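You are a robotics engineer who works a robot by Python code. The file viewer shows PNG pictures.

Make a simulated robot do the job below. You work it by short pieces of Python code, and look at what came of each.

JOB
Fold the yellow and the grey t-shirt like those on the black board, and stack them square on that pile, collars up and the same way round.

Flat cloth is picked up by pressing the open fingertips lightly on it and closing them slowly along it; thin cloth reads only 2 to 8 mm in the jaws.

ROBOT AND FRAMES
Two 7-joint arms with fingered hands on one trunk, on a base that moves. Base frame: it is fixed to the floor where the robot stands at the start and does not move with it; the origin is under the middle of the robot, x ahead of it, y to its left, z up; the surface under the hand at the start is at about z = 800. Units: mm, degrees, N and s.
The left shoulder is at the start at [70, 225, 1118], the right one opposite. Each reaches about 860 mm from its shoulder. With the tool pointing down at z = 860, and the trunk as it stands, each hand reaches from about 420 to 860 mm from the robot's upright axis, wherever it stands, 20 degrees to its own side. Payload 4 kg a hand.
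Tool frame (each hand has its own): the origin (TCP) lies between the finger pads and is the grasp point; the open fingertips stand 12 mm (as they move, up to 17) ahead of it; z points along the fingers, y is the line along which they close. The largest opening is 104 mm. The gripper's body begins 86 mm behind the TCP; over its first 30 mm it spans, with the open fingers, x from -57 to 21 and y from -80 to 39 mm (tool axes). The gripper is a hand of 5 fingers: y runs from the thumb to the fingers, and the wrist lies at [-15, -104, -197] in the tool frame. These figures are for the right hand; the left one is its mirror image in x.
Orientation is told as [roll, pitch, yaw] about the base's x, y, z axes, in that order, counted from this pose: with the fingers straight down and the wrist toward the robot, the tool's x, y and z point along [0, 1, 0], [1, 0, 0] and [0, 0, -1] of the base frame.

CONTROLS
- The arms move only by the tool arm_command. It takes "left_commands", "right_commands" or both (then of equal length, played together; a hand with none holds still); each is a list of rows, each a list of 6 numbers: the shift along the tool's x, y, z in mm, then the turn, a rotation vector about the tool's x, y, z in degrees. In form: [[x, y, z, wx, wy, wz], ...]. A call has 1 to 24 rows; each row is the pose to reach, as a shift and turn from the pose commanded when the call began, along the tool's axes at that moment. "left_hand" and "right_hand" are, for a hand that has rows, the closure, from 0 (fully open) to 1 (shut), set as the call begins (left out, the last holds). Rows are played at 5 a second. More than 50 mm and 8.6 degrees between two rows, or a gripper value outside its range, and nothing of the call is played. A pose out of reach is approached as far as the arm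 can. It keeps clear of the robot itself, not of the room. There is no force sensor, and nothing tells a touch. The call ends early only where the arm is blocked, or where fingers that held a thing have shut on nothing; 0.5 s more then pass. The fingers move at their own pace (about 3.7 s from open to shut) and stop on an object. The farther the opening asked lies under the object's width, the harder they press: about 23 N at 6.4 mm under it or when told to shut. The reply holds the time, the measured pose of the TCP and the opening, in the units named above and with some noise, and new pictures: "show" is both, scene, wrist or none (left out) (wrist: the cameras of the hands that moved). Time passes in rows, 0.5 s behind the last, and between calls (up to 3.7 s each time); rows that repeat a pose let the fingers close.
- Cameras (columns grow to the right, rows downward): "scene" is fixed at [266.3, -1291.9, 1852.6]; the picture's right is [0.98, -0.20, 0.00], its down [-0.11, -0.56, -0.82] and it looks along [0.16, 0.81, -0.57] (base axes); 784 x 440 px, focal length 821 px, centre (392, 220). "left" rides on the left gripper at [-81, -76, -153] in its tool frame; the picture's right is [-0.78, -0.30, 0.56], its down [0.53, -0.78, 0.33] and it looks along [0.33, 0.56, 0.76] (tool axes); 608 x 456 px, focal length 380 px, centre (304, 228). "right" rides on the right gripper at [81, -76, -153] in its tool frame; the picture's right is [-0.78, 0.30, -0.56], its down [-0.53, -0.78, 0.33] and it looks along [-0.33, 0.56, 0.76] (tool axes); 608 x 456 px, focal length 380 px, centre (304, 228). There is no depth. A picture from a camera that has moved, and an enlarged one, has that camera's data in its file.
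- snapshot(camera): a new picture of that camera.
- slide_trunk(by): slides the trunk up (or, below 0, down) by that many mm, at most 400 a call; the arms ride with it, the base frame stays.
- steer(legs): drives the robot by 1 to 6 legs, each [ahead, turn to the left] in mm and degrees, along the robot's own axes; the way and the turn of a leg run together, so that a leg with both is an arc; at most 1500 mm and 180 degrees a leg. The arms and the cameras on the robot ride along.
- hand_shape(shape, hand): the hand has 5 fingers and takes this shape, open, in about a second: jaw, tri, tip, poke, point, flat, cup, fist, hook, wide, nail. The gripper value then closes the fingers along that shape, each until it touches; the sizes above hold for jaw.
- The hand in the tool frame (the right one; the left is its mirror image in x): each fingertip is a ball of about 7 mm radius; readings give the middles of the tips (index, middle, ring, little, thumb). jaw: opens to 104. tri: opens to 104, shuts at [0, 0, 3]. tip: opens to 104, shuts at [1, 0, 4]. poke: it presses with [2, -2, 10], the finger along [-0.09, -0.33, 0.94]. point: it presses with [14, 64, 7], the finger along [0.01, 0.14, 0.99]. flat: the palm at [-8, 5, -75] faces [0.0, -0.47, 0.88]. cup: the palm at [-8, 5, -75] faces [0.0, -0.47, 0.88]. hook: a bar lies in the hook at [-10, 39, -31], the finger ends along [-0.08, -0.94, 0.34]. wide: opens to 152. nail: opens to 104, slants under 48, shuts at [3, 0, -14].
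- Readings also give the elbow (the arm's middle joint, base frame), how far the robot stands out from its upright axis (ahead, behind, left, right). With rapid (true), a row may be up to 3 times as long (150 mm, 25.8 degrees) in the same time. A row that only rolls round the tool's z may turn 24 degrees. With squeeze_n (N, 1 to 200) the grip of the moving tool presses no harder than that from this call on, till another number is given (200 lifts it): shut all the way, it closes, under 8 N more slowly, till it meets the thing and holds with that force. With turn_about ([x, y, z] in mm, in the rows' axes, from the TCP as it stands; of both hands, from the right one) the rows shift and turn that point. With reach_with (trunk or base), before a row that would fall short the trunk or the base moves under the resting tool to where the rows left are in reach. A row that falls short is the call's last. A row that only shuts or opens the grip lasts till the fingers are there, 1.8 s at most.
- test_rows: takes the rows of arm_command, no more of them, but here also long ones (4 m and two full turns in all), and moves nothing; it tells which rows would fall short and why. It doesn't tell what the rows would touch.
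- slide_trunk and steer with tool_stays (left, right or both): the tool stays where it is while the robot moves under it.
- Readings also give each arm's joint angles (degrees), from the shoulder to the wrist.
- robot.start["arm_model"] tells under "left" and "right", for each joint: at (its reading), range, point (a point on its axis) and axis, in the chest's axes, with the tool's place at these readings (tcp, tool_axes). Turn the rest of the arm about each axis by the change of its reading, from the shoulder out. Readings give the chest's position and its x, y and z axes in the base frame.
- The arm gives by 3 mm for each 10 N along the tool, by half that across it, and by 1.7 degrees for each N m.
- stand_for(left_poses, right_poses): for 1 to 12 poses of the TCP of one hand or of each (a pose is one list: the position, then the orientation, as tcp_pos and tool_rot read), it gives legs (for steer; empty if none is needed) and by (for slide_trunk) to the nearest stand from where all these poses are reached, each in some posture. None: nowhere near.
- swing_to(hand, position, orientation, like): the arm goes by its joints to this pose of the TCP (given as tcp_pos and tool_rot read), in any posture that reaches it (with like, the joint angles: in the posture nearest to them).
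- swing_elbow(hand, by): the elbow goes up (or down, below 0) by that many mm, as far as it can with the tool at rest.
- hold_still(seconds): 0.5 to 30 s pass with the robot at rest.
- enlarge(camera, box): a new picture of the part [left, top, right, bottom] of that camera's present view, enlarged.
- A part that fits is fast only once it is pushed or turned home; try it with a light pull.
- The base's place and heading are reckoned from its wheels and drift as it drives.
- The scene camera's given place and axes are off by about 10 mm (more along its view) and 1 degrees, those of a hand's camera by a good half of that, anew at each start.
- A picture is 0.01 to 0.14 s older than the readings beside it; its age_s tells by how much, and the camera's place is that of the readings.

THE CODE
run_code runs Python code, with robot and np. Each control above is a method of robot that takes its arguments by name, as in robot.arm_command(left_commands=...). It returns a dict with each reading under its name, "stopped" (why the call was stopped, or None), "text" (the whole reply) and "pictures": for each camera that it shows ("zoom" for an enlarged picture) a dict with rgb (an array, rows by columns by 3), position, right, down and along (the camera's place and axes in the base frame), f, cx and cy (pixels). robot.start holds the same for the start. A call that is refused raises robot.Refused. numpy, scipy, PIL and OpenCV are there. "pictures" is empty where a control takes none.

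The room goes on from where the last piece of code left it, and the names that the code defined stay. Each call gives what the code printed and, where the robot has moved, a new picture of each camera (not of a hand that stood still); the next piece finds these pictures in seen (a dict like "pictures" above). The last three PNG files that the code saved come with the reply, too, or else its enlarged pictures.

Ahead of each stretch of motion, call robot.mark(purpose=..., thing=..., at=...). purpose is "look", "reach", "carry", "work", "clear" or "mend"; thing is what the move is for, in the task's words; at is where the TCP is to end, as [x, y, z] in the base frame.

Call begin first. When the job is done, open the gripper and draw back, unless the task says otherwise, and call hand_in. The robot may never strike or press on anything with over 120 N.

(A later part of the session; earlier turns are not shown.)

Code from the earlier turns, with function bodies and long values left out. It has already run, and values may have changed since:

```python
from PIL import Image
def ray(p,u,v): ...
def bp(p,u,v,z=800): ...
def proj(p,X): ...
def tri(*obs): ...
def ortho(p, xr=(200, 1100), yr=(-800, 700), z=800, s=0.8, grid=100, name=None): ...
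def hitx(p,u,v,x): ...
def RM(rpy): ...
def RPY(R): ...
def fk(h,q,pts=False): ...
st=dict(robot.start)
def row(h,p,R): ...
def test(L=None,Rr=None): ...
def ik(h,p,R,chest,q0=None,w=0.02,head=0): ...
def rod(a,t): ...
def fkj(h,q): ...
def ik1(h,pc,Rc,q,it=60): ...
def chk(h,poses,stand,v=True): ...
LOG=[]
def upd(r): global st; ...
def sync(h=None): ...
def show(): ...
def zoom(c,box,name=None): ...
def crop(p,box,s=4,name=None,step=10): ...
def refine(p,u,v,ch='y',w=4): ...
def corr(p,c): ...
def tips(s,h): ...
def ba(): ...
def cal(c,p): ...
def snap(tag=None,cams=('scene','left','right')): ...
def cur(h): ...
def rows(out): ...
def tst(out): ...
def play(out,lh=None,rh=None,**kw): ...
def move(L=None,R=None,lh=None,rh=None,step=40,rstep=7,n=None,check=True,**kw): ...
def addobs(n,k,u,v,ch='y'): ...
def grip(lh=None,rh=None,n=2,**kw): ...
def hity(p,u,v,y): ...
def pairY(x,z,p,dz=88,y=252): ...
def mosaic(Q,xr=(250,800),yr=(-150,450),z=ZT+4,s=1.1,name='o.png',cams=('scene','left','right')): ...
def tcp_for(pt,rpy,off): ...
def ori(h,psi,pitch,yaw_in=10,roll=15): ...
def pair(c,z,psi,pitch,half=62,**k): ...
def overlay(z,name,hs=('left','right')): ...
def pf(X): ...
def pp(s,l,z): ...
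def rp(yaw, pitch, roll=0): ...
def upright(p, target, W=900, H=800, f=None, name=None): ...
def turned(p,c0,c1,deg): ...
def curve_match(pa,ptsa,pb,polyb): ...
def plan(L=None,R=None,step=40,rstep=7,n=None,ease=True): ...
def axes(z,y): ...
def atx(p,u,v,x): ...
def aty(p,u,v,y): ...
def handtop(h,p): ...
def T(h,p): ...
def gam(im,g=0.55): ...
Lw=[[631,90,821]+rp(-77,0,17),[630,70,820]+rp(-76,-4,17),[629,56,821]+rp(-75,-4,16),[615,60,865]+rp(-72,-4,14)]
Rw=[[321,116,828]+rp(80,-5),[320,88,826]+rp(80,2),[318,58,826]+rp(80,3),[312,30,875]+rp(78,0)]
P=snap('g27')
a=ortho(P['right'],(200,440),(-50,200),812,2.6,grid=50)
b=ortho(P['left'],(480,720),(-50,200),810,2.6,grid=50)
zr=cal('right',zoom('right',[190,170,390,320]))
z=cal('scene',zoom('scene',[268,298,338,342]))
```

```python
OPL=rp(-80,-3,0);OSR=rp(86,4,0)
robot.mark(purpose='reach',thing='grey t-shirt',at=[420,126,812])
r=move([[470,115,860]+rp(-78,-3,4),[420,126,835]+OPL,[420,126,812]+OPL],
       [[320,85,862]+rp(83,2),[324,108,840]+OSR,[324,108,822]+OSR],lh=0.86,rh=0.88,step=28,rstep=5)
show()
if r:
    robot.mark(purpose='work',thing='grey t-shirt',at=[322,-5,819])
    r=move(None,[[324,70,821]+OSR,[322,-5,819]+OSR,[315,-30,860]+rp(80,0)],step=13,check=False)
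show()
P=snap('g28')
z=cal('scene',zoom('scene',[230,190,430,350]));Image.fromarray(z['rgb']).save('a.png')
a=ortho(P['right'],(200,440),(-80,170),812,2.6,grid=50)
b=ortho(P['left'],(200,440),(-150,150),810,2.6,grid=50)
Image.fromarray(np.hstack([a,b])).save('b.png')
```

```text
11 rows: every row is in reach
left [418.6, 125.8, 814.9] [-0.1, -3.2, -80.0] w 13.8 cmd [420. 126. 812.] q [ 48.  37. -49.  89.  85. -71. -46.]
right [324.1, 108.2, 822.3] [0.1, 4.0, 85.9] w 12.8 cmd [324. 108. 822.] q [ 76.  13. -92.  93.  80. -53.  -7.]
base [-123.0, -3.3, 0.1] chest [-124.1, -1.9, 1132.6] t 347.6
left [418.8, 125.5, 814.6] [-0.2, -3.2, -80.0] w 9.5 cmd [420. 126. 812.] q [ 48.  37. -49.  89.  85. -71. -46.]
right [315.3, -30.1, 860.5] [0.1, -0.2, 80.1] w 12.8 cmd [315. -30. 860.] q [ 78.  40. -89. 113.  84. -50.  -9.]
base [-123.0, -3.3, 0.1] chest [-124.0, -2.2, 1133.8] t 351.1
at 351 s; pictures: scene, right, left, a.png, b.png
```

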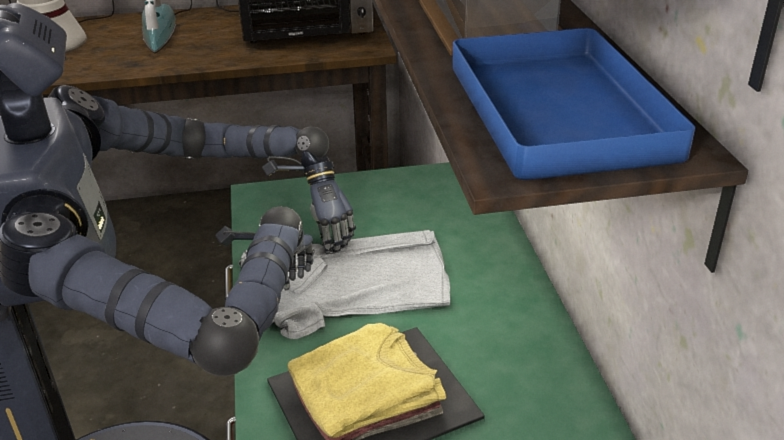

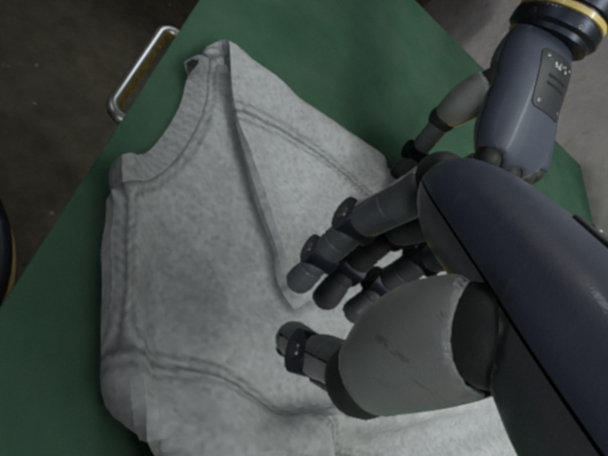

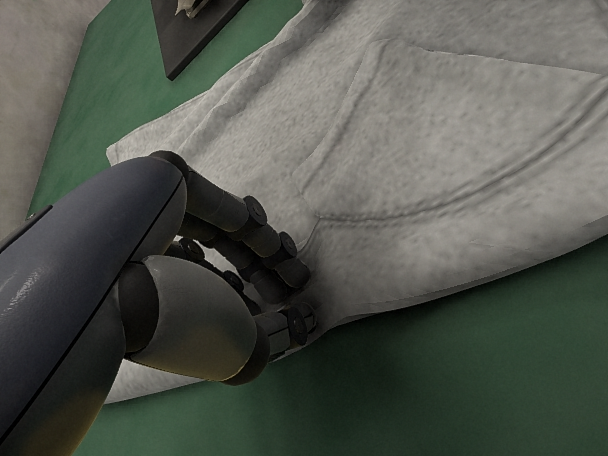

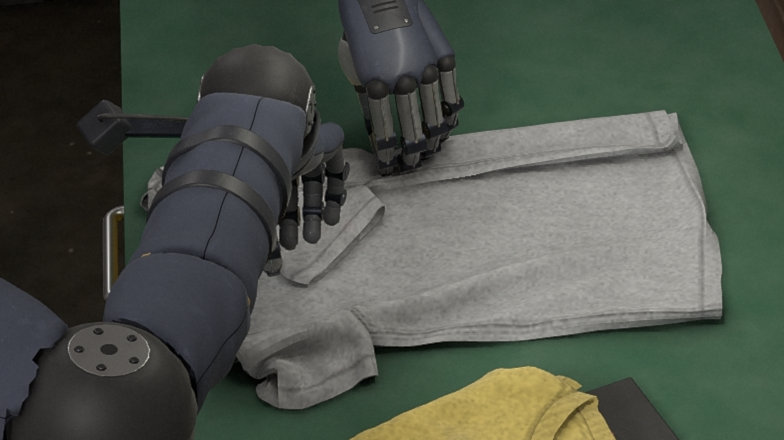

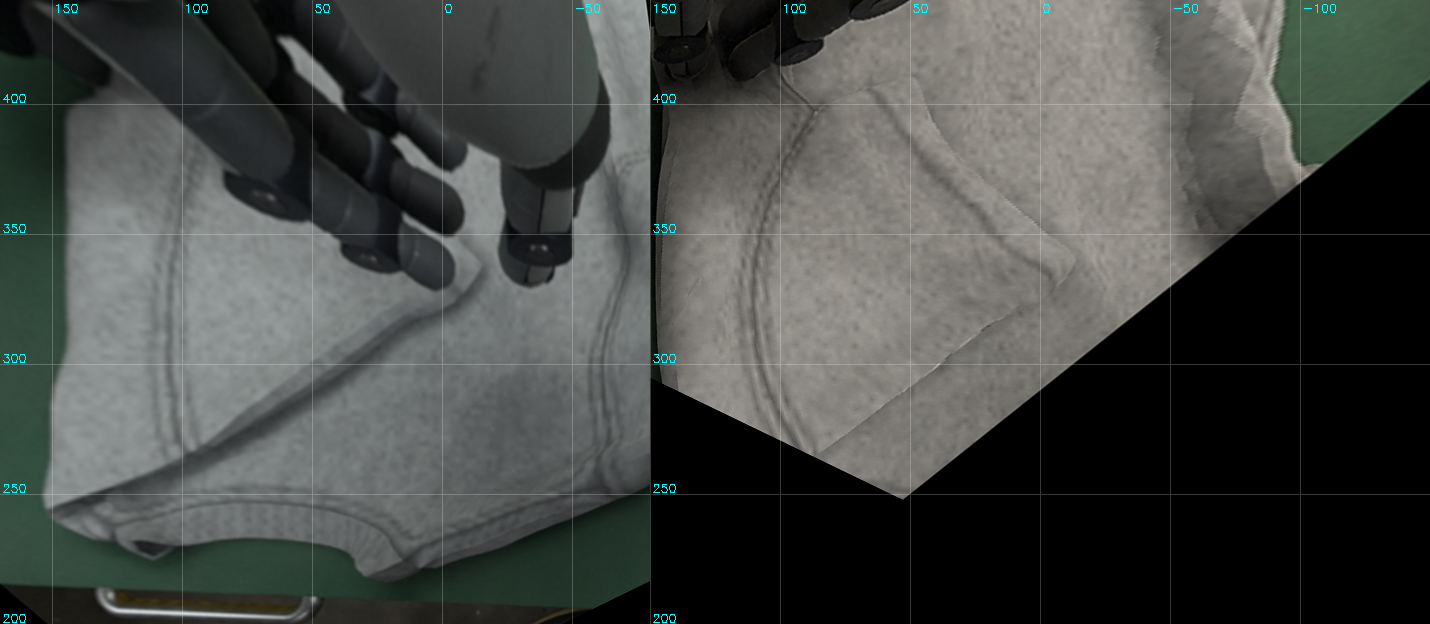

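```python
OSR=rp(86,1,0)
robot.mark(purpose='reach',thing='grey t-shirt',at=[335,85,812])
r=move([[416,124,834]+OPL,[345,90,836]+OPL,[335,85,812]+OPL],
       [[314,-40,852]+rp(82,0),[313,-48,834]+OSR,[313,-48,815]+OSR],step=20,rstep=5)
show()
if r:
    robot.mark(purpose='work',thing='grey t-shirt',at=[322,-184,815])
    r=move(None,[[316,-110,815]+OSR,[322,-184,815]+OSR,[335,-180,862]+rp(84,0)],step=13,check=False)
show()
P=snap('g29')
z=cal('scene',zoom('scene',[230,190,480,370]));Image.fromarray(z['rgb']).save('a.png')
a=ortho(P['right'],(200,440),(-230,50),808,2.4,grid=50)
b=ortho(P['left'],(200,660),(-230,50),808,1.25,grid=50)
Image.fromarray(np.hstack([a[:575],b[:575]])).save('b.png')
ortho(z,(180,720),(-260,360),808,1.8,grid=50,name='c.png');
```

```text
9 rows: every row is in reach
left [334.4, 85.4, 815.6] [0.0, -3.1, -79.9] w 13.8 cmd [335.  85. 812.] q [ 42.  41. -51. 109.  77. -67. -30.]
right [313.6, -47.7, 815.4] [-0.1, 1.0, 86.0] w 12.8 cmd [313. -48. 815.] q [ 73.  41. -91. 110.  87. -49. -22.]
base [-123.0, -3.3, 0.1] chest [-124.2, -2.0, 1133.9] t 353.4
left [333.8, 83.7, 815.8] [-0.1, -3.3, -79.9] w 14.8 cmd [335.  85. 812.] q [ 42.  41. -51. 109.  77. -67. -30.]
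right [335.1, -178.5, 862.4] [-0.1, 0.0, 84.1] w 12.9 cmd [ 335. -180.  862.] q [ 76.  60. -85. 109. 105. -56. -44.]
base [-123.0, -3.3, 0.1] chest [-124.0, -1.8, 1133.5] t 357.3
at 357 s; pictures: scene, right, left, a.png, b.png, c.png
```

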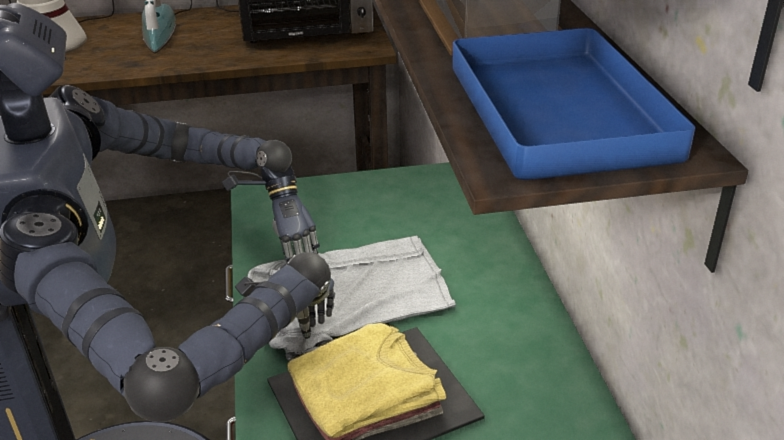

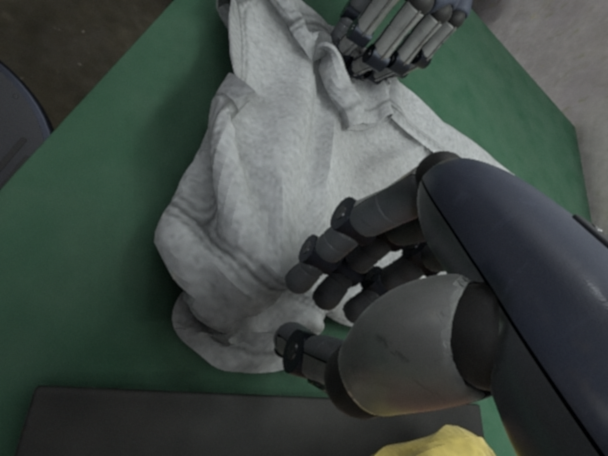

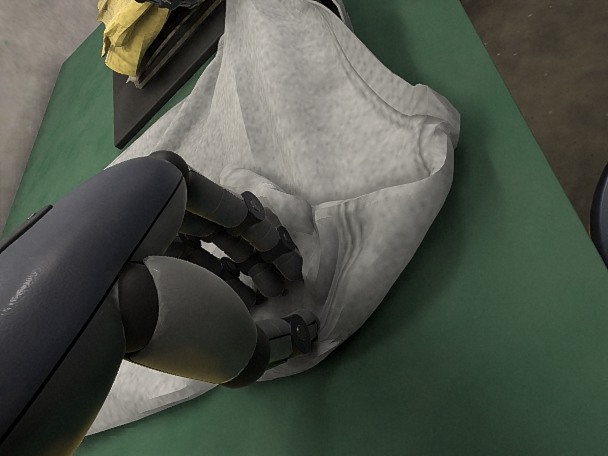

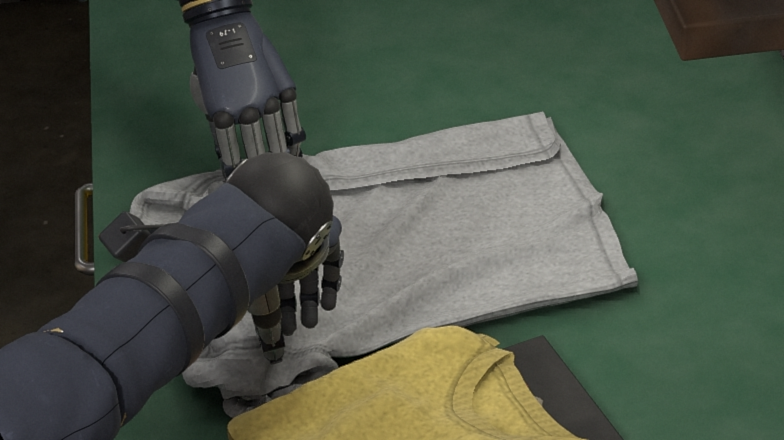

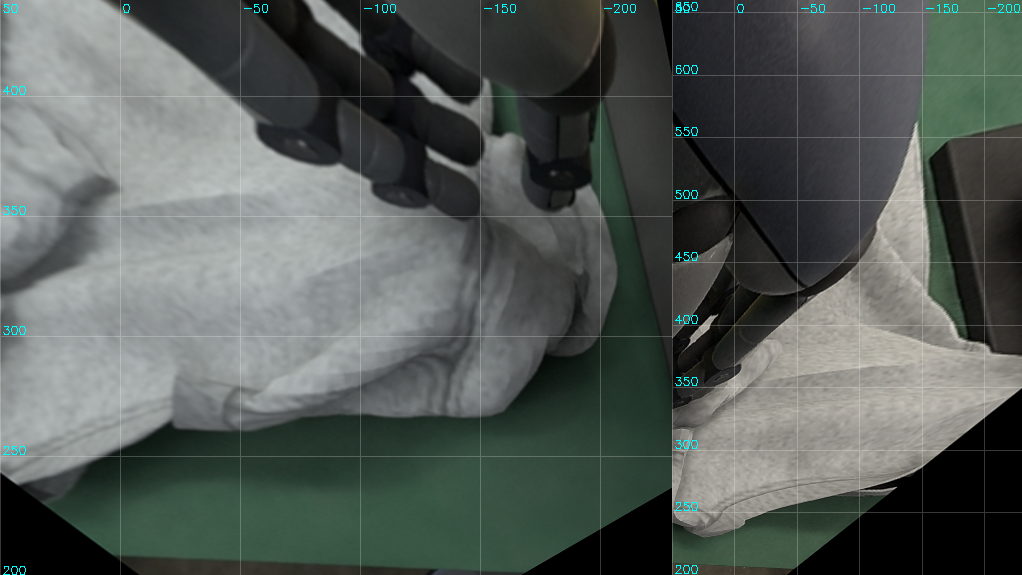

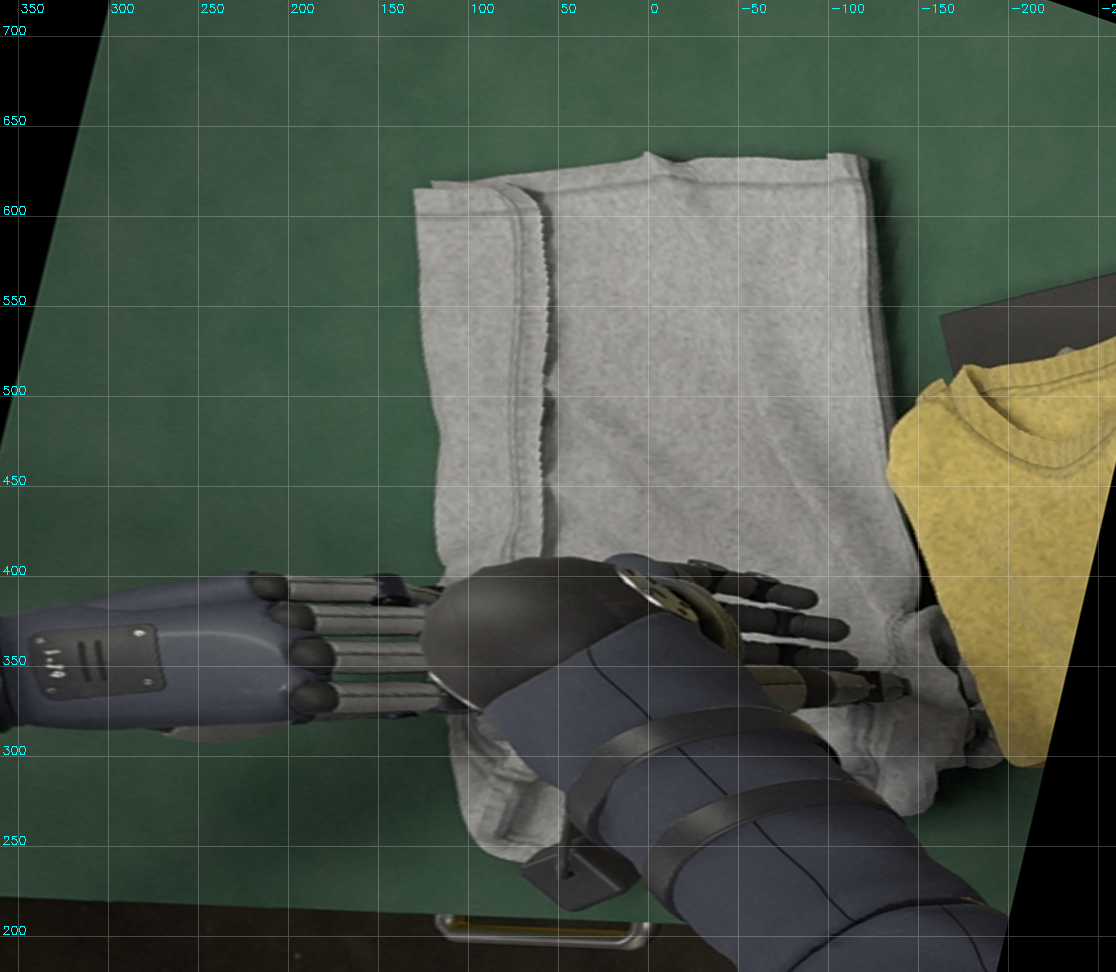

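```python
robot.mark(purpose='mend',thing='grey t-shirt',at=[400,190,930])
r=move([[335,88,845]+OPL,[370,150,900]+rp(-60,-3),[400,200,930]+rp(-45,0)],
       [[345,-170,890]+rp(76,0),[400,-160,925]+rp(58,0),[450,-150,945]+rp(45,0)],step=30,rstep=6)
show()
P=snap('g30')
z=cal('scene',zoom('scene',[230,200,470,370]));Image.fromarray(z['rgb']).save('a.png')
a=ortho(P['right'],(200,680),(-230,180),808,1.6,grid=50)
b=ortho(P['left'],(200,680),(-230,180),808,1.6,grid=50)
Image.fromarray(np.hstack([b,a])).save('b.png')
ortho(z,(180,720),(-260,260),808,1.8,grid=50,name='c.png');
```

```text
10 rows: every row is in reach
left [399.5, 200.5, 931.5] [-0.1, -0.1, -45.2] w 14.6 cmd [400. 200. 930.] q [ 52.  53. -41. 111.  74. -75.   0.]
right [450.4, -150.1, 946.2] [0.0, 0.1, 45.0] w 12.8 cmd [ 450. -150.  945.] q [ 88.  49. -86. 100.  85. -56.   7.]
base [-123.0, -3.3, 0.1] chest [-123.7, -1.9, 1133.9] t 359.8
at 360 s; pictures: scene, right, left, a.png, b.png, c.png
```

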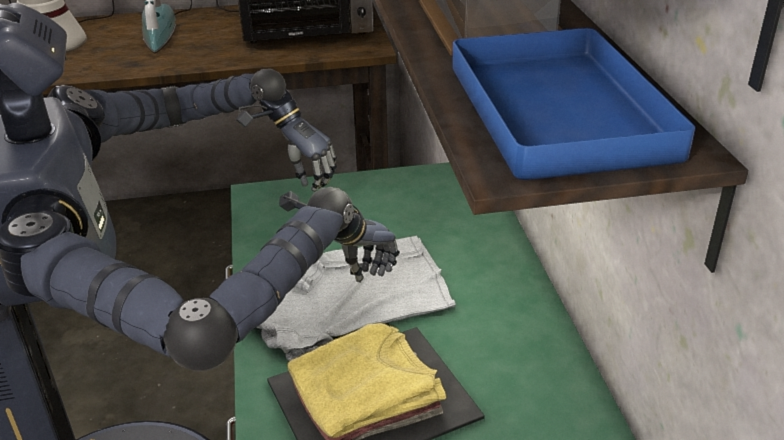

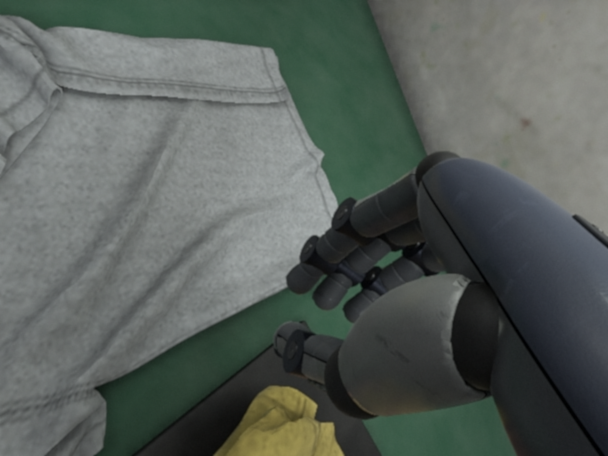

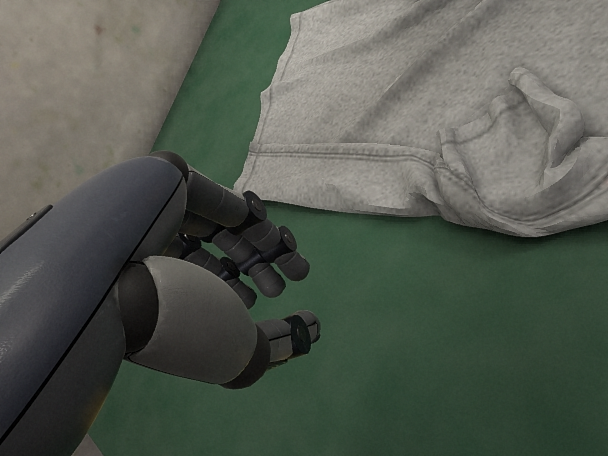

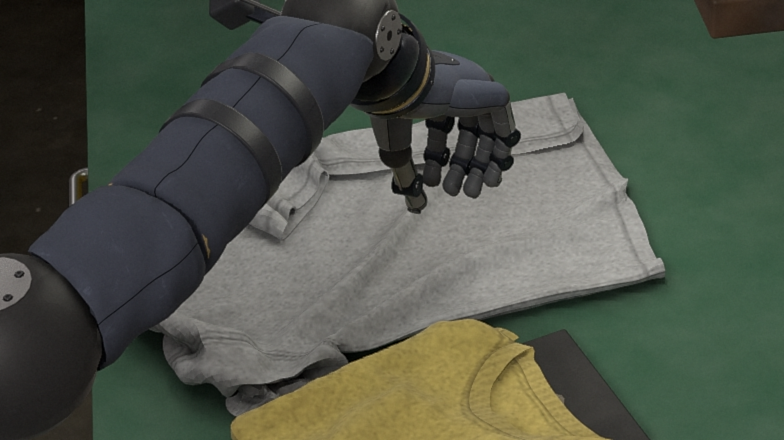

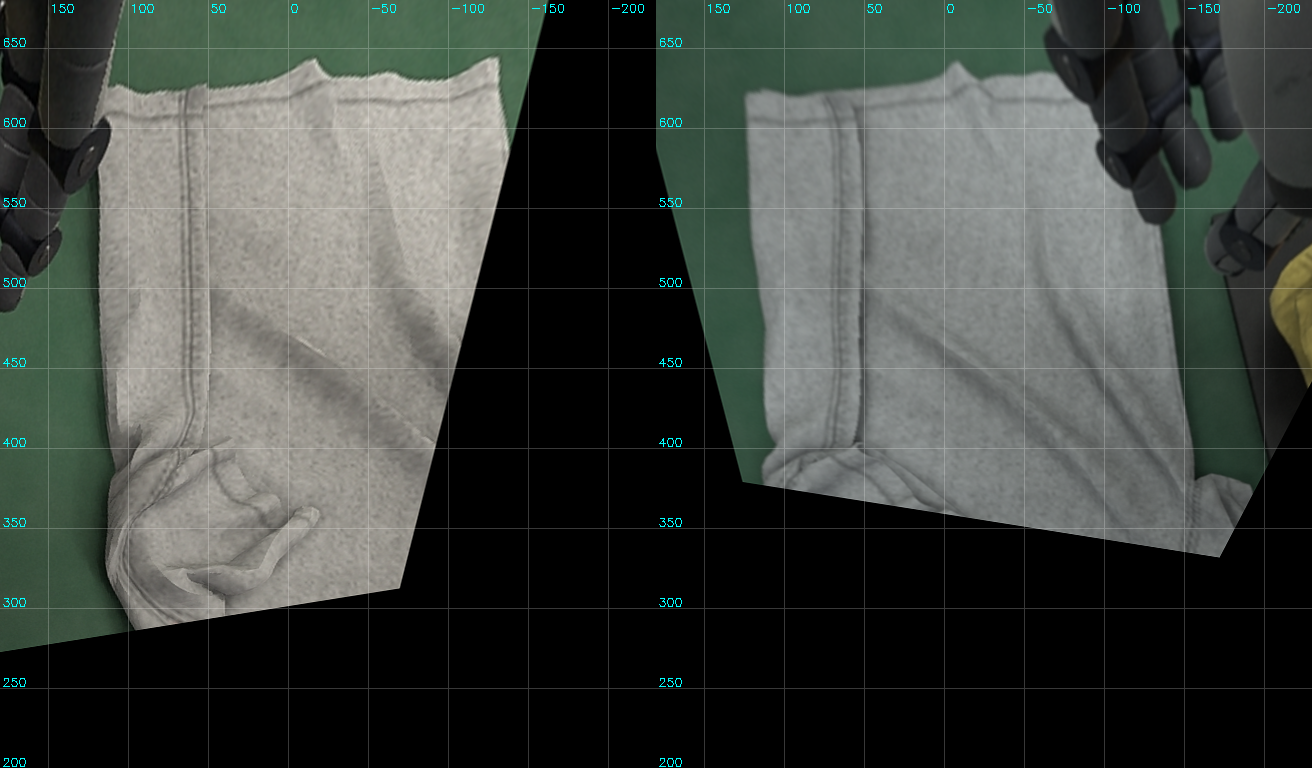

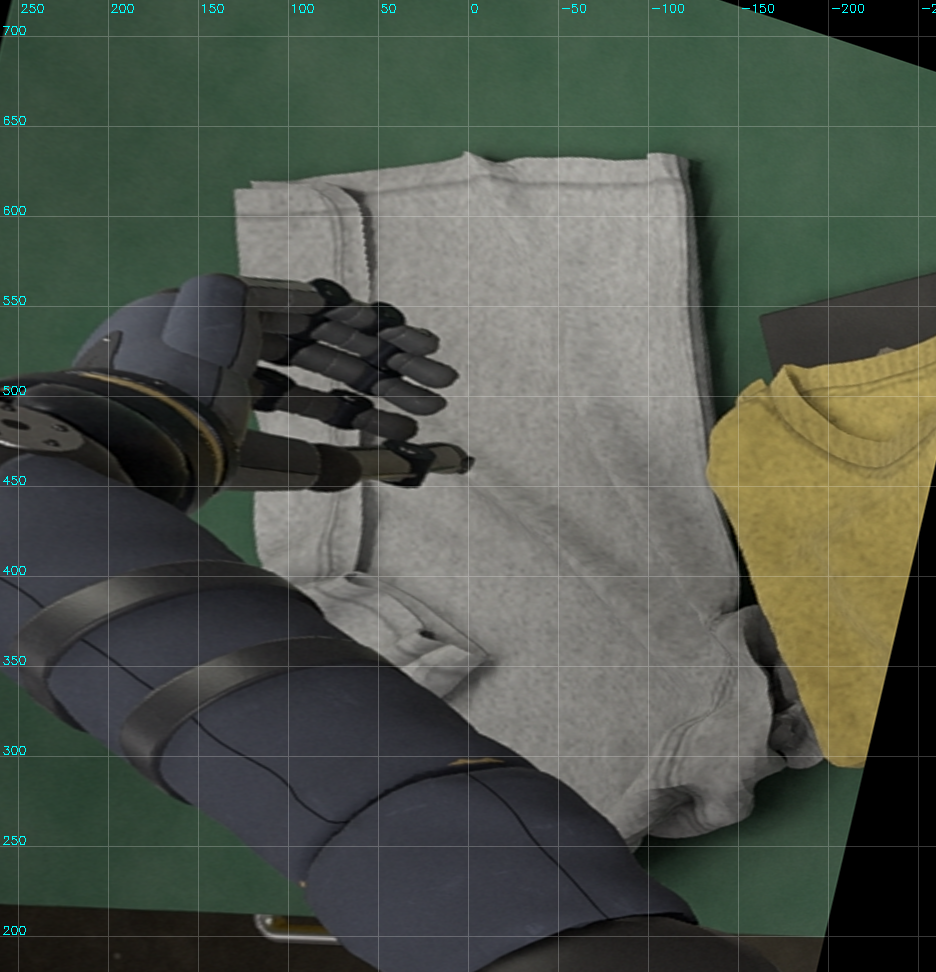

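```python
d=[l for l in LOG if l[0]=='g29'][0][1];Q={c:cal(c,d[c]) for c in d}
a=ortho(Q['right'],(200,440),(-230,150),812,3,grid=50)
b=ortho(Q['left'],(200,440),(-230,150),812,3,grid=50)
Image.fromarray(gam(np.vstack([a,b]),0.85)).save('a.png')
zl=cal('left',zoom('left',[408,50,608,250]));Image.fromarray(gam(zl['rgb'],0.8)).save('b.png')
z=cal('scene',zoom('scene',[255,310,335,365]));Image.fromarray(gam(z['rgb'],0.8)).save('c.png')
```

```text
at 360 s; pictures: a.png, b.png, c.png
```

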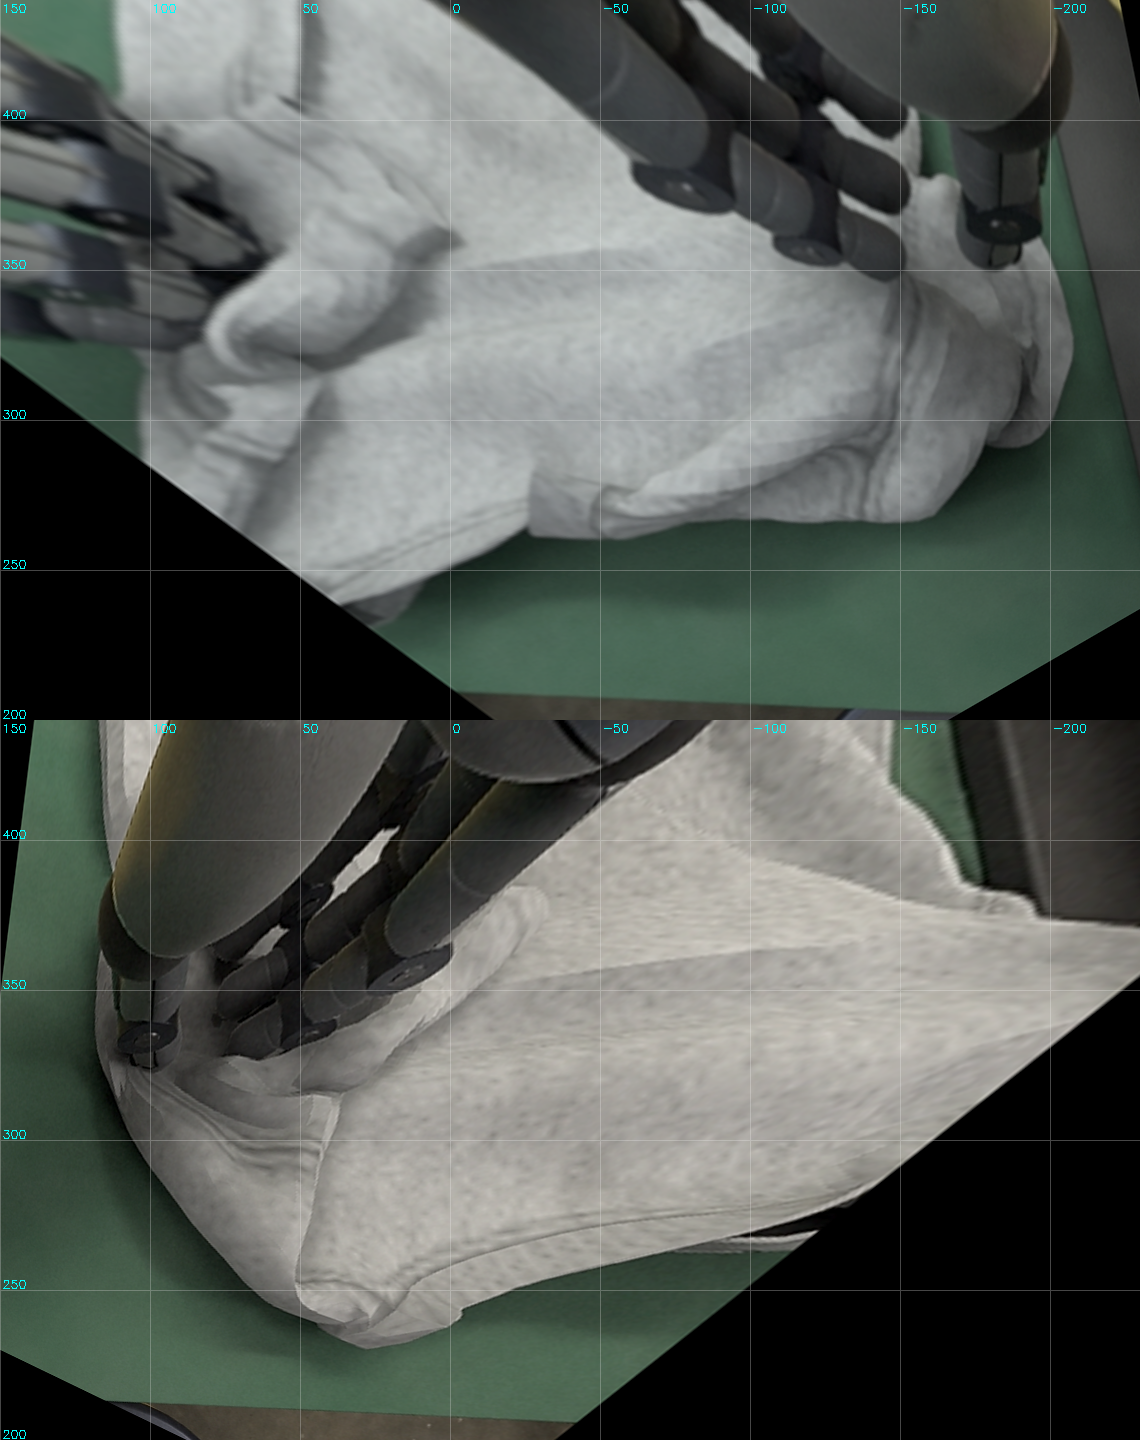

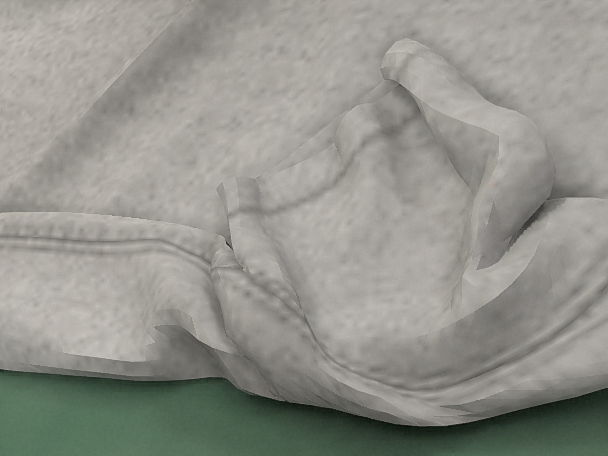

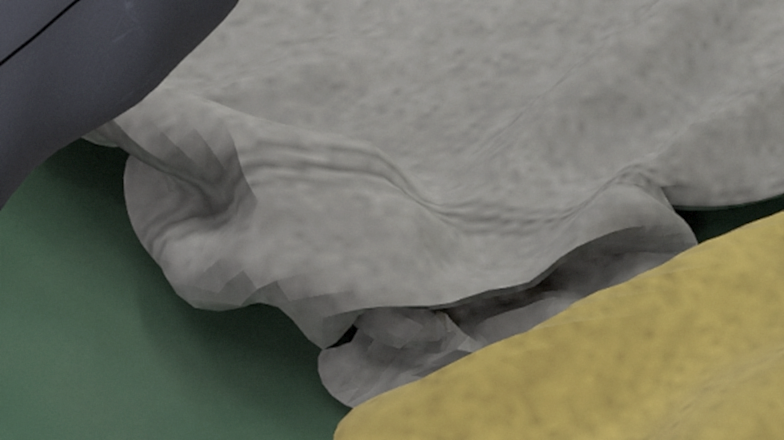

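```python
OD=rp(-82,3,0);OC=rp(86,8,0)
Lw=[[330,110,895]+rp(-65,2),[280,44,850]+OD,[278,40,828]+OD]
Rw=[[380,-185,900]+rp(70,4),[331,-198,852]+OC,[329,-199,830]+OC]
robot.mark(purpose='mend',thing='grey t-shirt',at=[278,40,811])
r=move(Lw,Rw,lh=0.56,rh=0.95,step=28,rstep=6)
show();print(tips(st,'left').round(0),tips(st,'right').round(0))
P=snap('g31')
a=ortho(P['right'],(200,440),(-230,150),812,3,grid=50)
b=ortho(P['left'],(200,440),(-230,150),812,3,grid=50)
Image.fromarray(gam(np.vstack([a,b]),0.85)).save('a.png')
```

```text
11 rows: every row is in reach
left [277.0, 40.5, 829.9] [0.0, 3.1, -82.0] w 45.6 cmd [278.  40. 828.] q [ 46.  36. -58. 119.  68. -74. -14.]
right [329.7, -198.6, 830.1] [-0.2, 7.9, 85.8] w 3.1 cmd [ 329. -199.  830.] q [ 75.  59. -88. 109.  98. -59. -42.]
base [-123.0, -3.3, 0.1] chest [-123.7, -2.0, 1134.1] t 362.5
[[276.  11. 824.]
 [292.  13. 824.]
 [308.  14. 828.]
 [322.  14. 840.]
 [272.  71. 829.]] [[ 324. -190.  825.]
 [ 341. -191.  825.]
 [ 359. -192.  829.]
 [ 373. -188.  840.]
 [ 330. -209.  828.]]
at 362 s; pictures: scene, right, left, a.png
```

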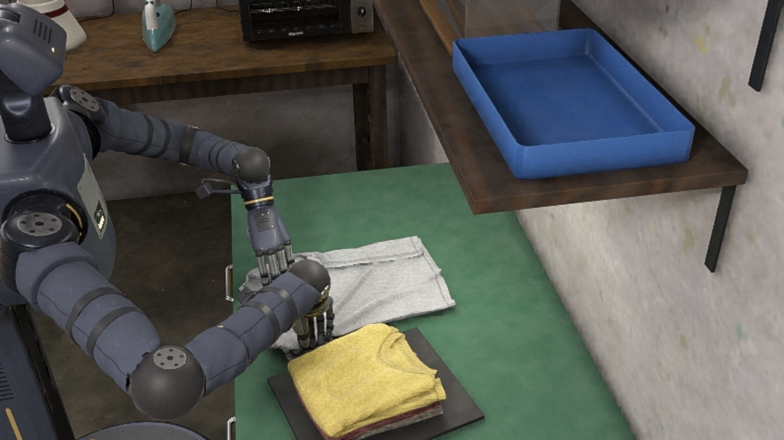

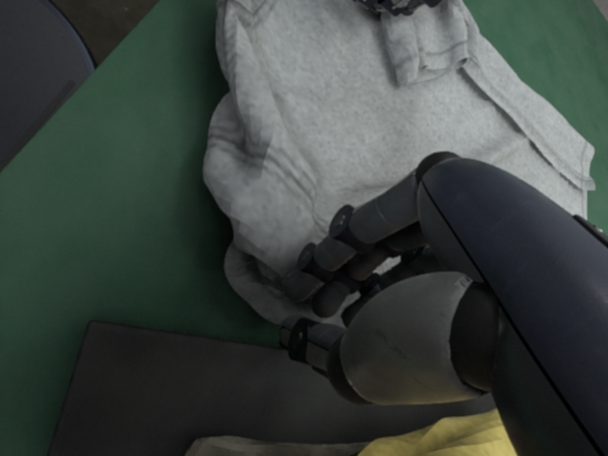

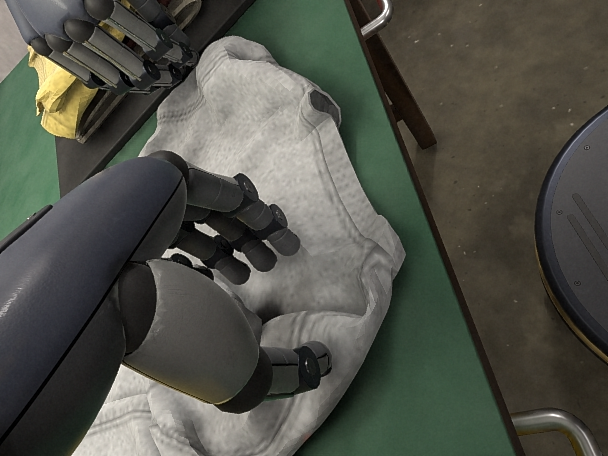

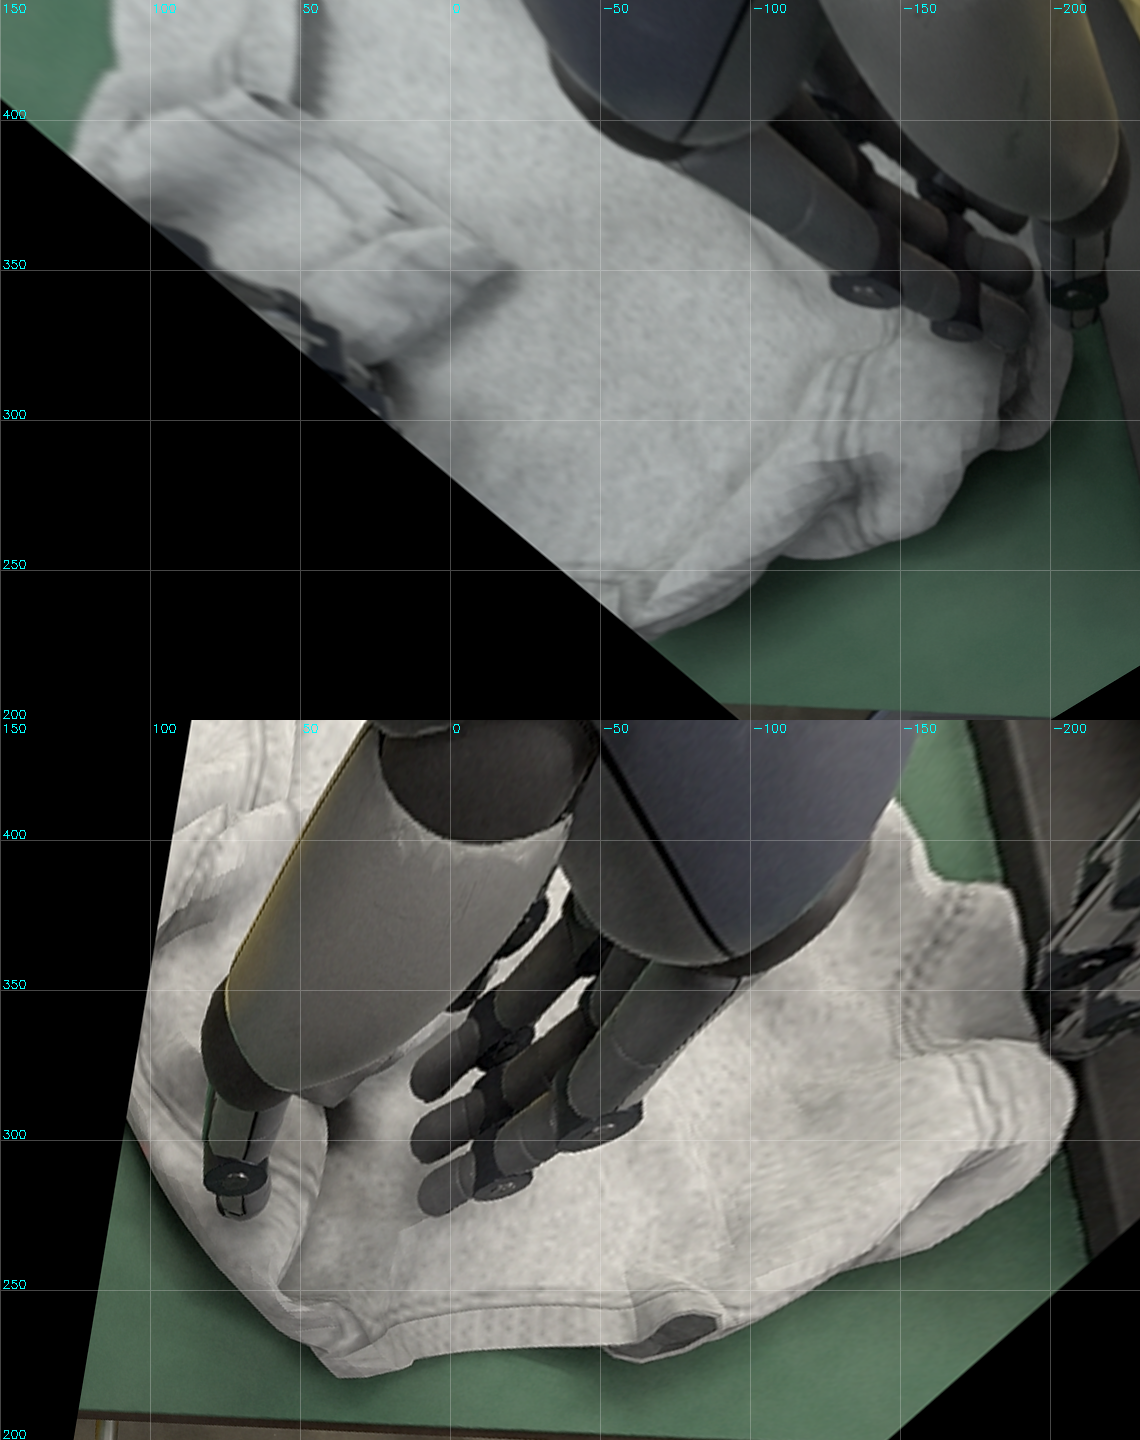

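```python
robot.mark(purpose='mend',thing='grey t-shirt',at=[276,120,811])
r=move([[279,40,811]+OD],[[328,-200,812.5]+OC],n=4,check=False)
show()
if r: r=move([[277,120,811]+OD],None,step=10,check=False)
show()
P=snap('g32')
a=ortho(P['right'],(200,440),(-230,170),810,3,grid=50)
b=ortho(P['left'],(200,440),(-230,170),810,3,grid=50)
Image.fromarray(gam(np.vstack([a,b]),0.85)).save('a.png')
z=cal('scene',zoom('scene',[230,200,470,370]));Image.fromarray(z['rgb']).save('b.png')
```

```text
left [277.9, 39.5, 814.6] [0.0, 2.8, -82.0] w 45.2 cmd [279.  40. 811.] q [ 44.  36. -58. 118.  67. -73. -15.]
right [328.9, -198.5, 814.7] [-0.3, 7.8, 85.7] w 3.1 cmd [ 328.  -200.   812.5] q [ 75.  58. -91. 108.  98. -56. -43.]
base [-123.0, -3.3, 0.1] chest [-124.3, -1.8, 1133.2] t 363.8
left [276.6, 118.1, 814.4] [0.1, 2.6, -82.1] w 45.9 cmd [277. 120. 811.] q [ 40.  50. -53. 121.  76. -69. -26.]
right [328.5, -199.3, 814.6] [-0.3, 7.8, 85.7] w 4.4 cmd [ 328.  -200.   812.5] q [ 75.  59. -91. 108.  98. -56. -43.]
base [-123.0, -3.3, 0.1] chest [-124.3, -2.3, 1133.1] t 366.5
at 366 s; pictures: scene, right, left, a.png, b.png
```

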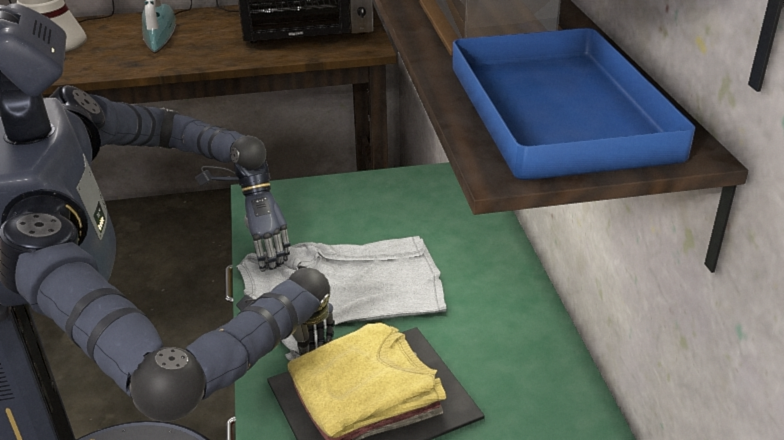

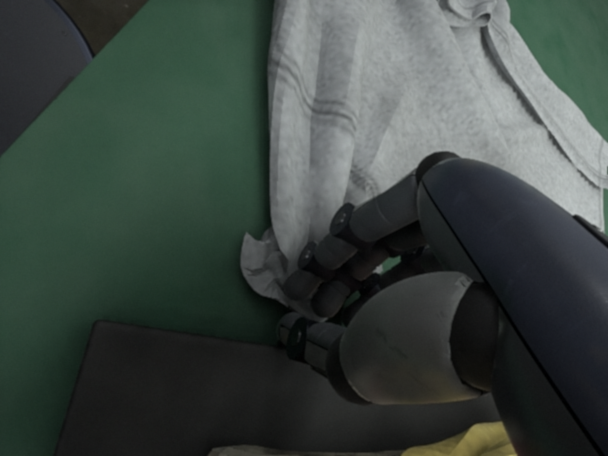

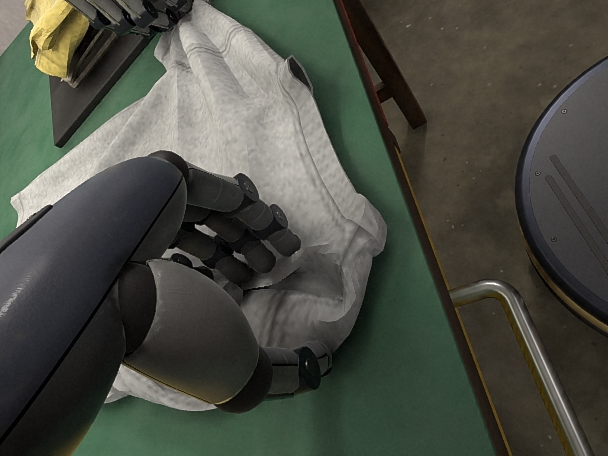

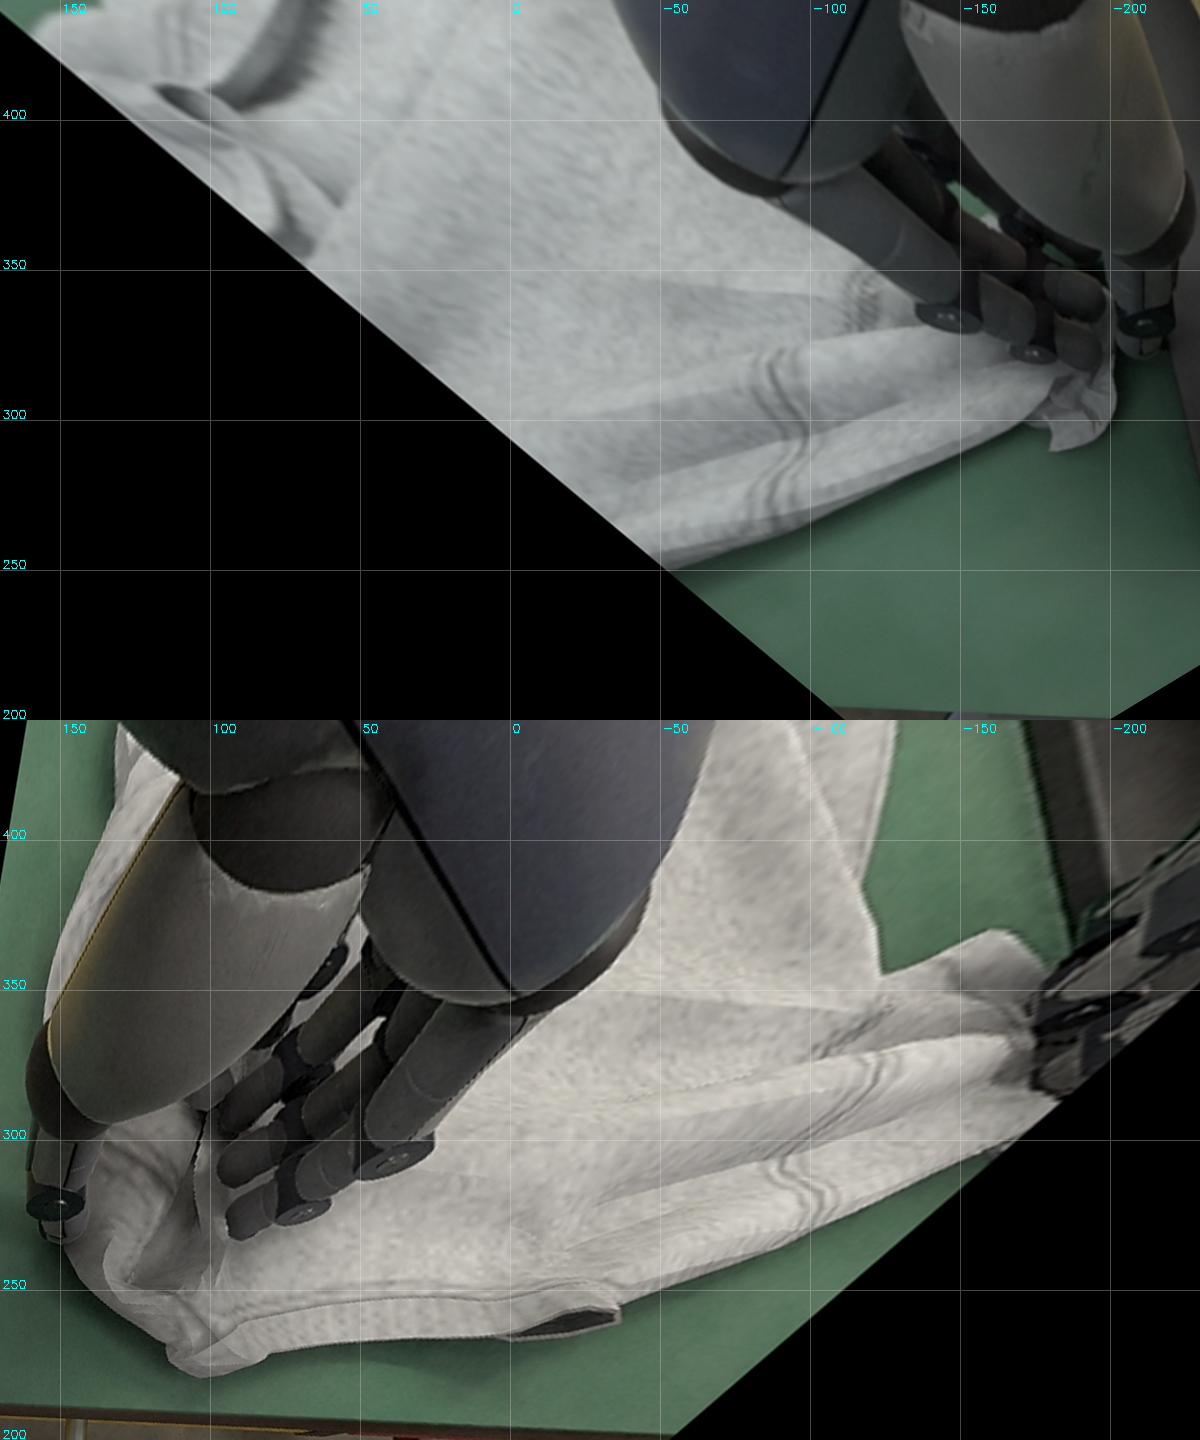

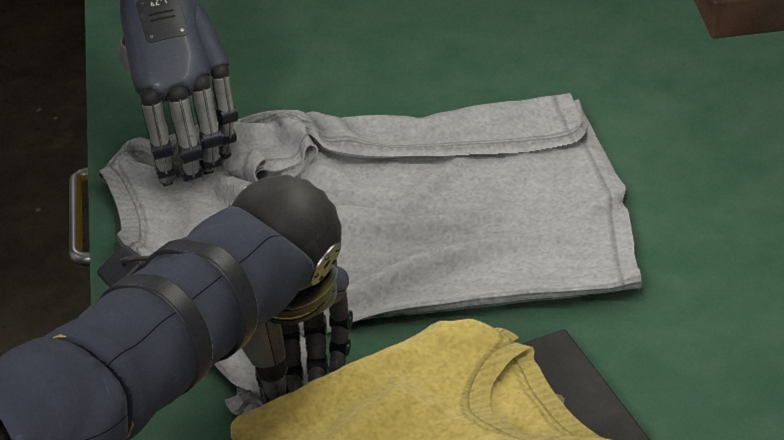

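```python
robot.mark(purpose='mend',thing='grey t-shirt',at=[430,135,885])
r=move([[277,120,845]+OD,[340,135,880]+rp(-80,0),[430,140,885]+OPL],
       [[328,-199,845]+OC,[325,-160,880]+rp(84,4),[320,-80,890]+rp(82,0)],lh=0.56,rh=0.88,step=26,rstep=5)
show()
P=snap('g33')
a=ortho(P['right'],(200,440),(-230,170),810,3,grid=50)
b=ortho(P['left'],(200,440),(-230,170),810,3,grid=50)
Image.fromarray(gam(np.vstack([a,b]),0.85)).save('a.png')
z=cal('scene',zoom('scene',[230,200,470,370]));Image.fromarray(z['rgb']).save('b.png')
ortho(z,(180,720),(-260,260),808,1.8,grid=50,name='c.png');
```

```text
10 rows: every row is in reach
left [429.8, 139.8, 886.4] [0.1, -2.9, -80.3] w 46.1 cmd [430. 140. 885.] q [ 56.  39. -47.  90.  90. -78. -43.]
right [320.4, -79.7, 890.3] [-0.1, -0.1, 82.2] w 12.1 cmd [320. -80. 890.] q [ 81.  48. -87. 115.  94. -53. -20.]
base [-123.0, -3.3, 0.1] chest [-123.6, -2.1, 1133.7] t 369.0
at 369 s; pictures: scene, right, left, a.png, b.png, c.png
```

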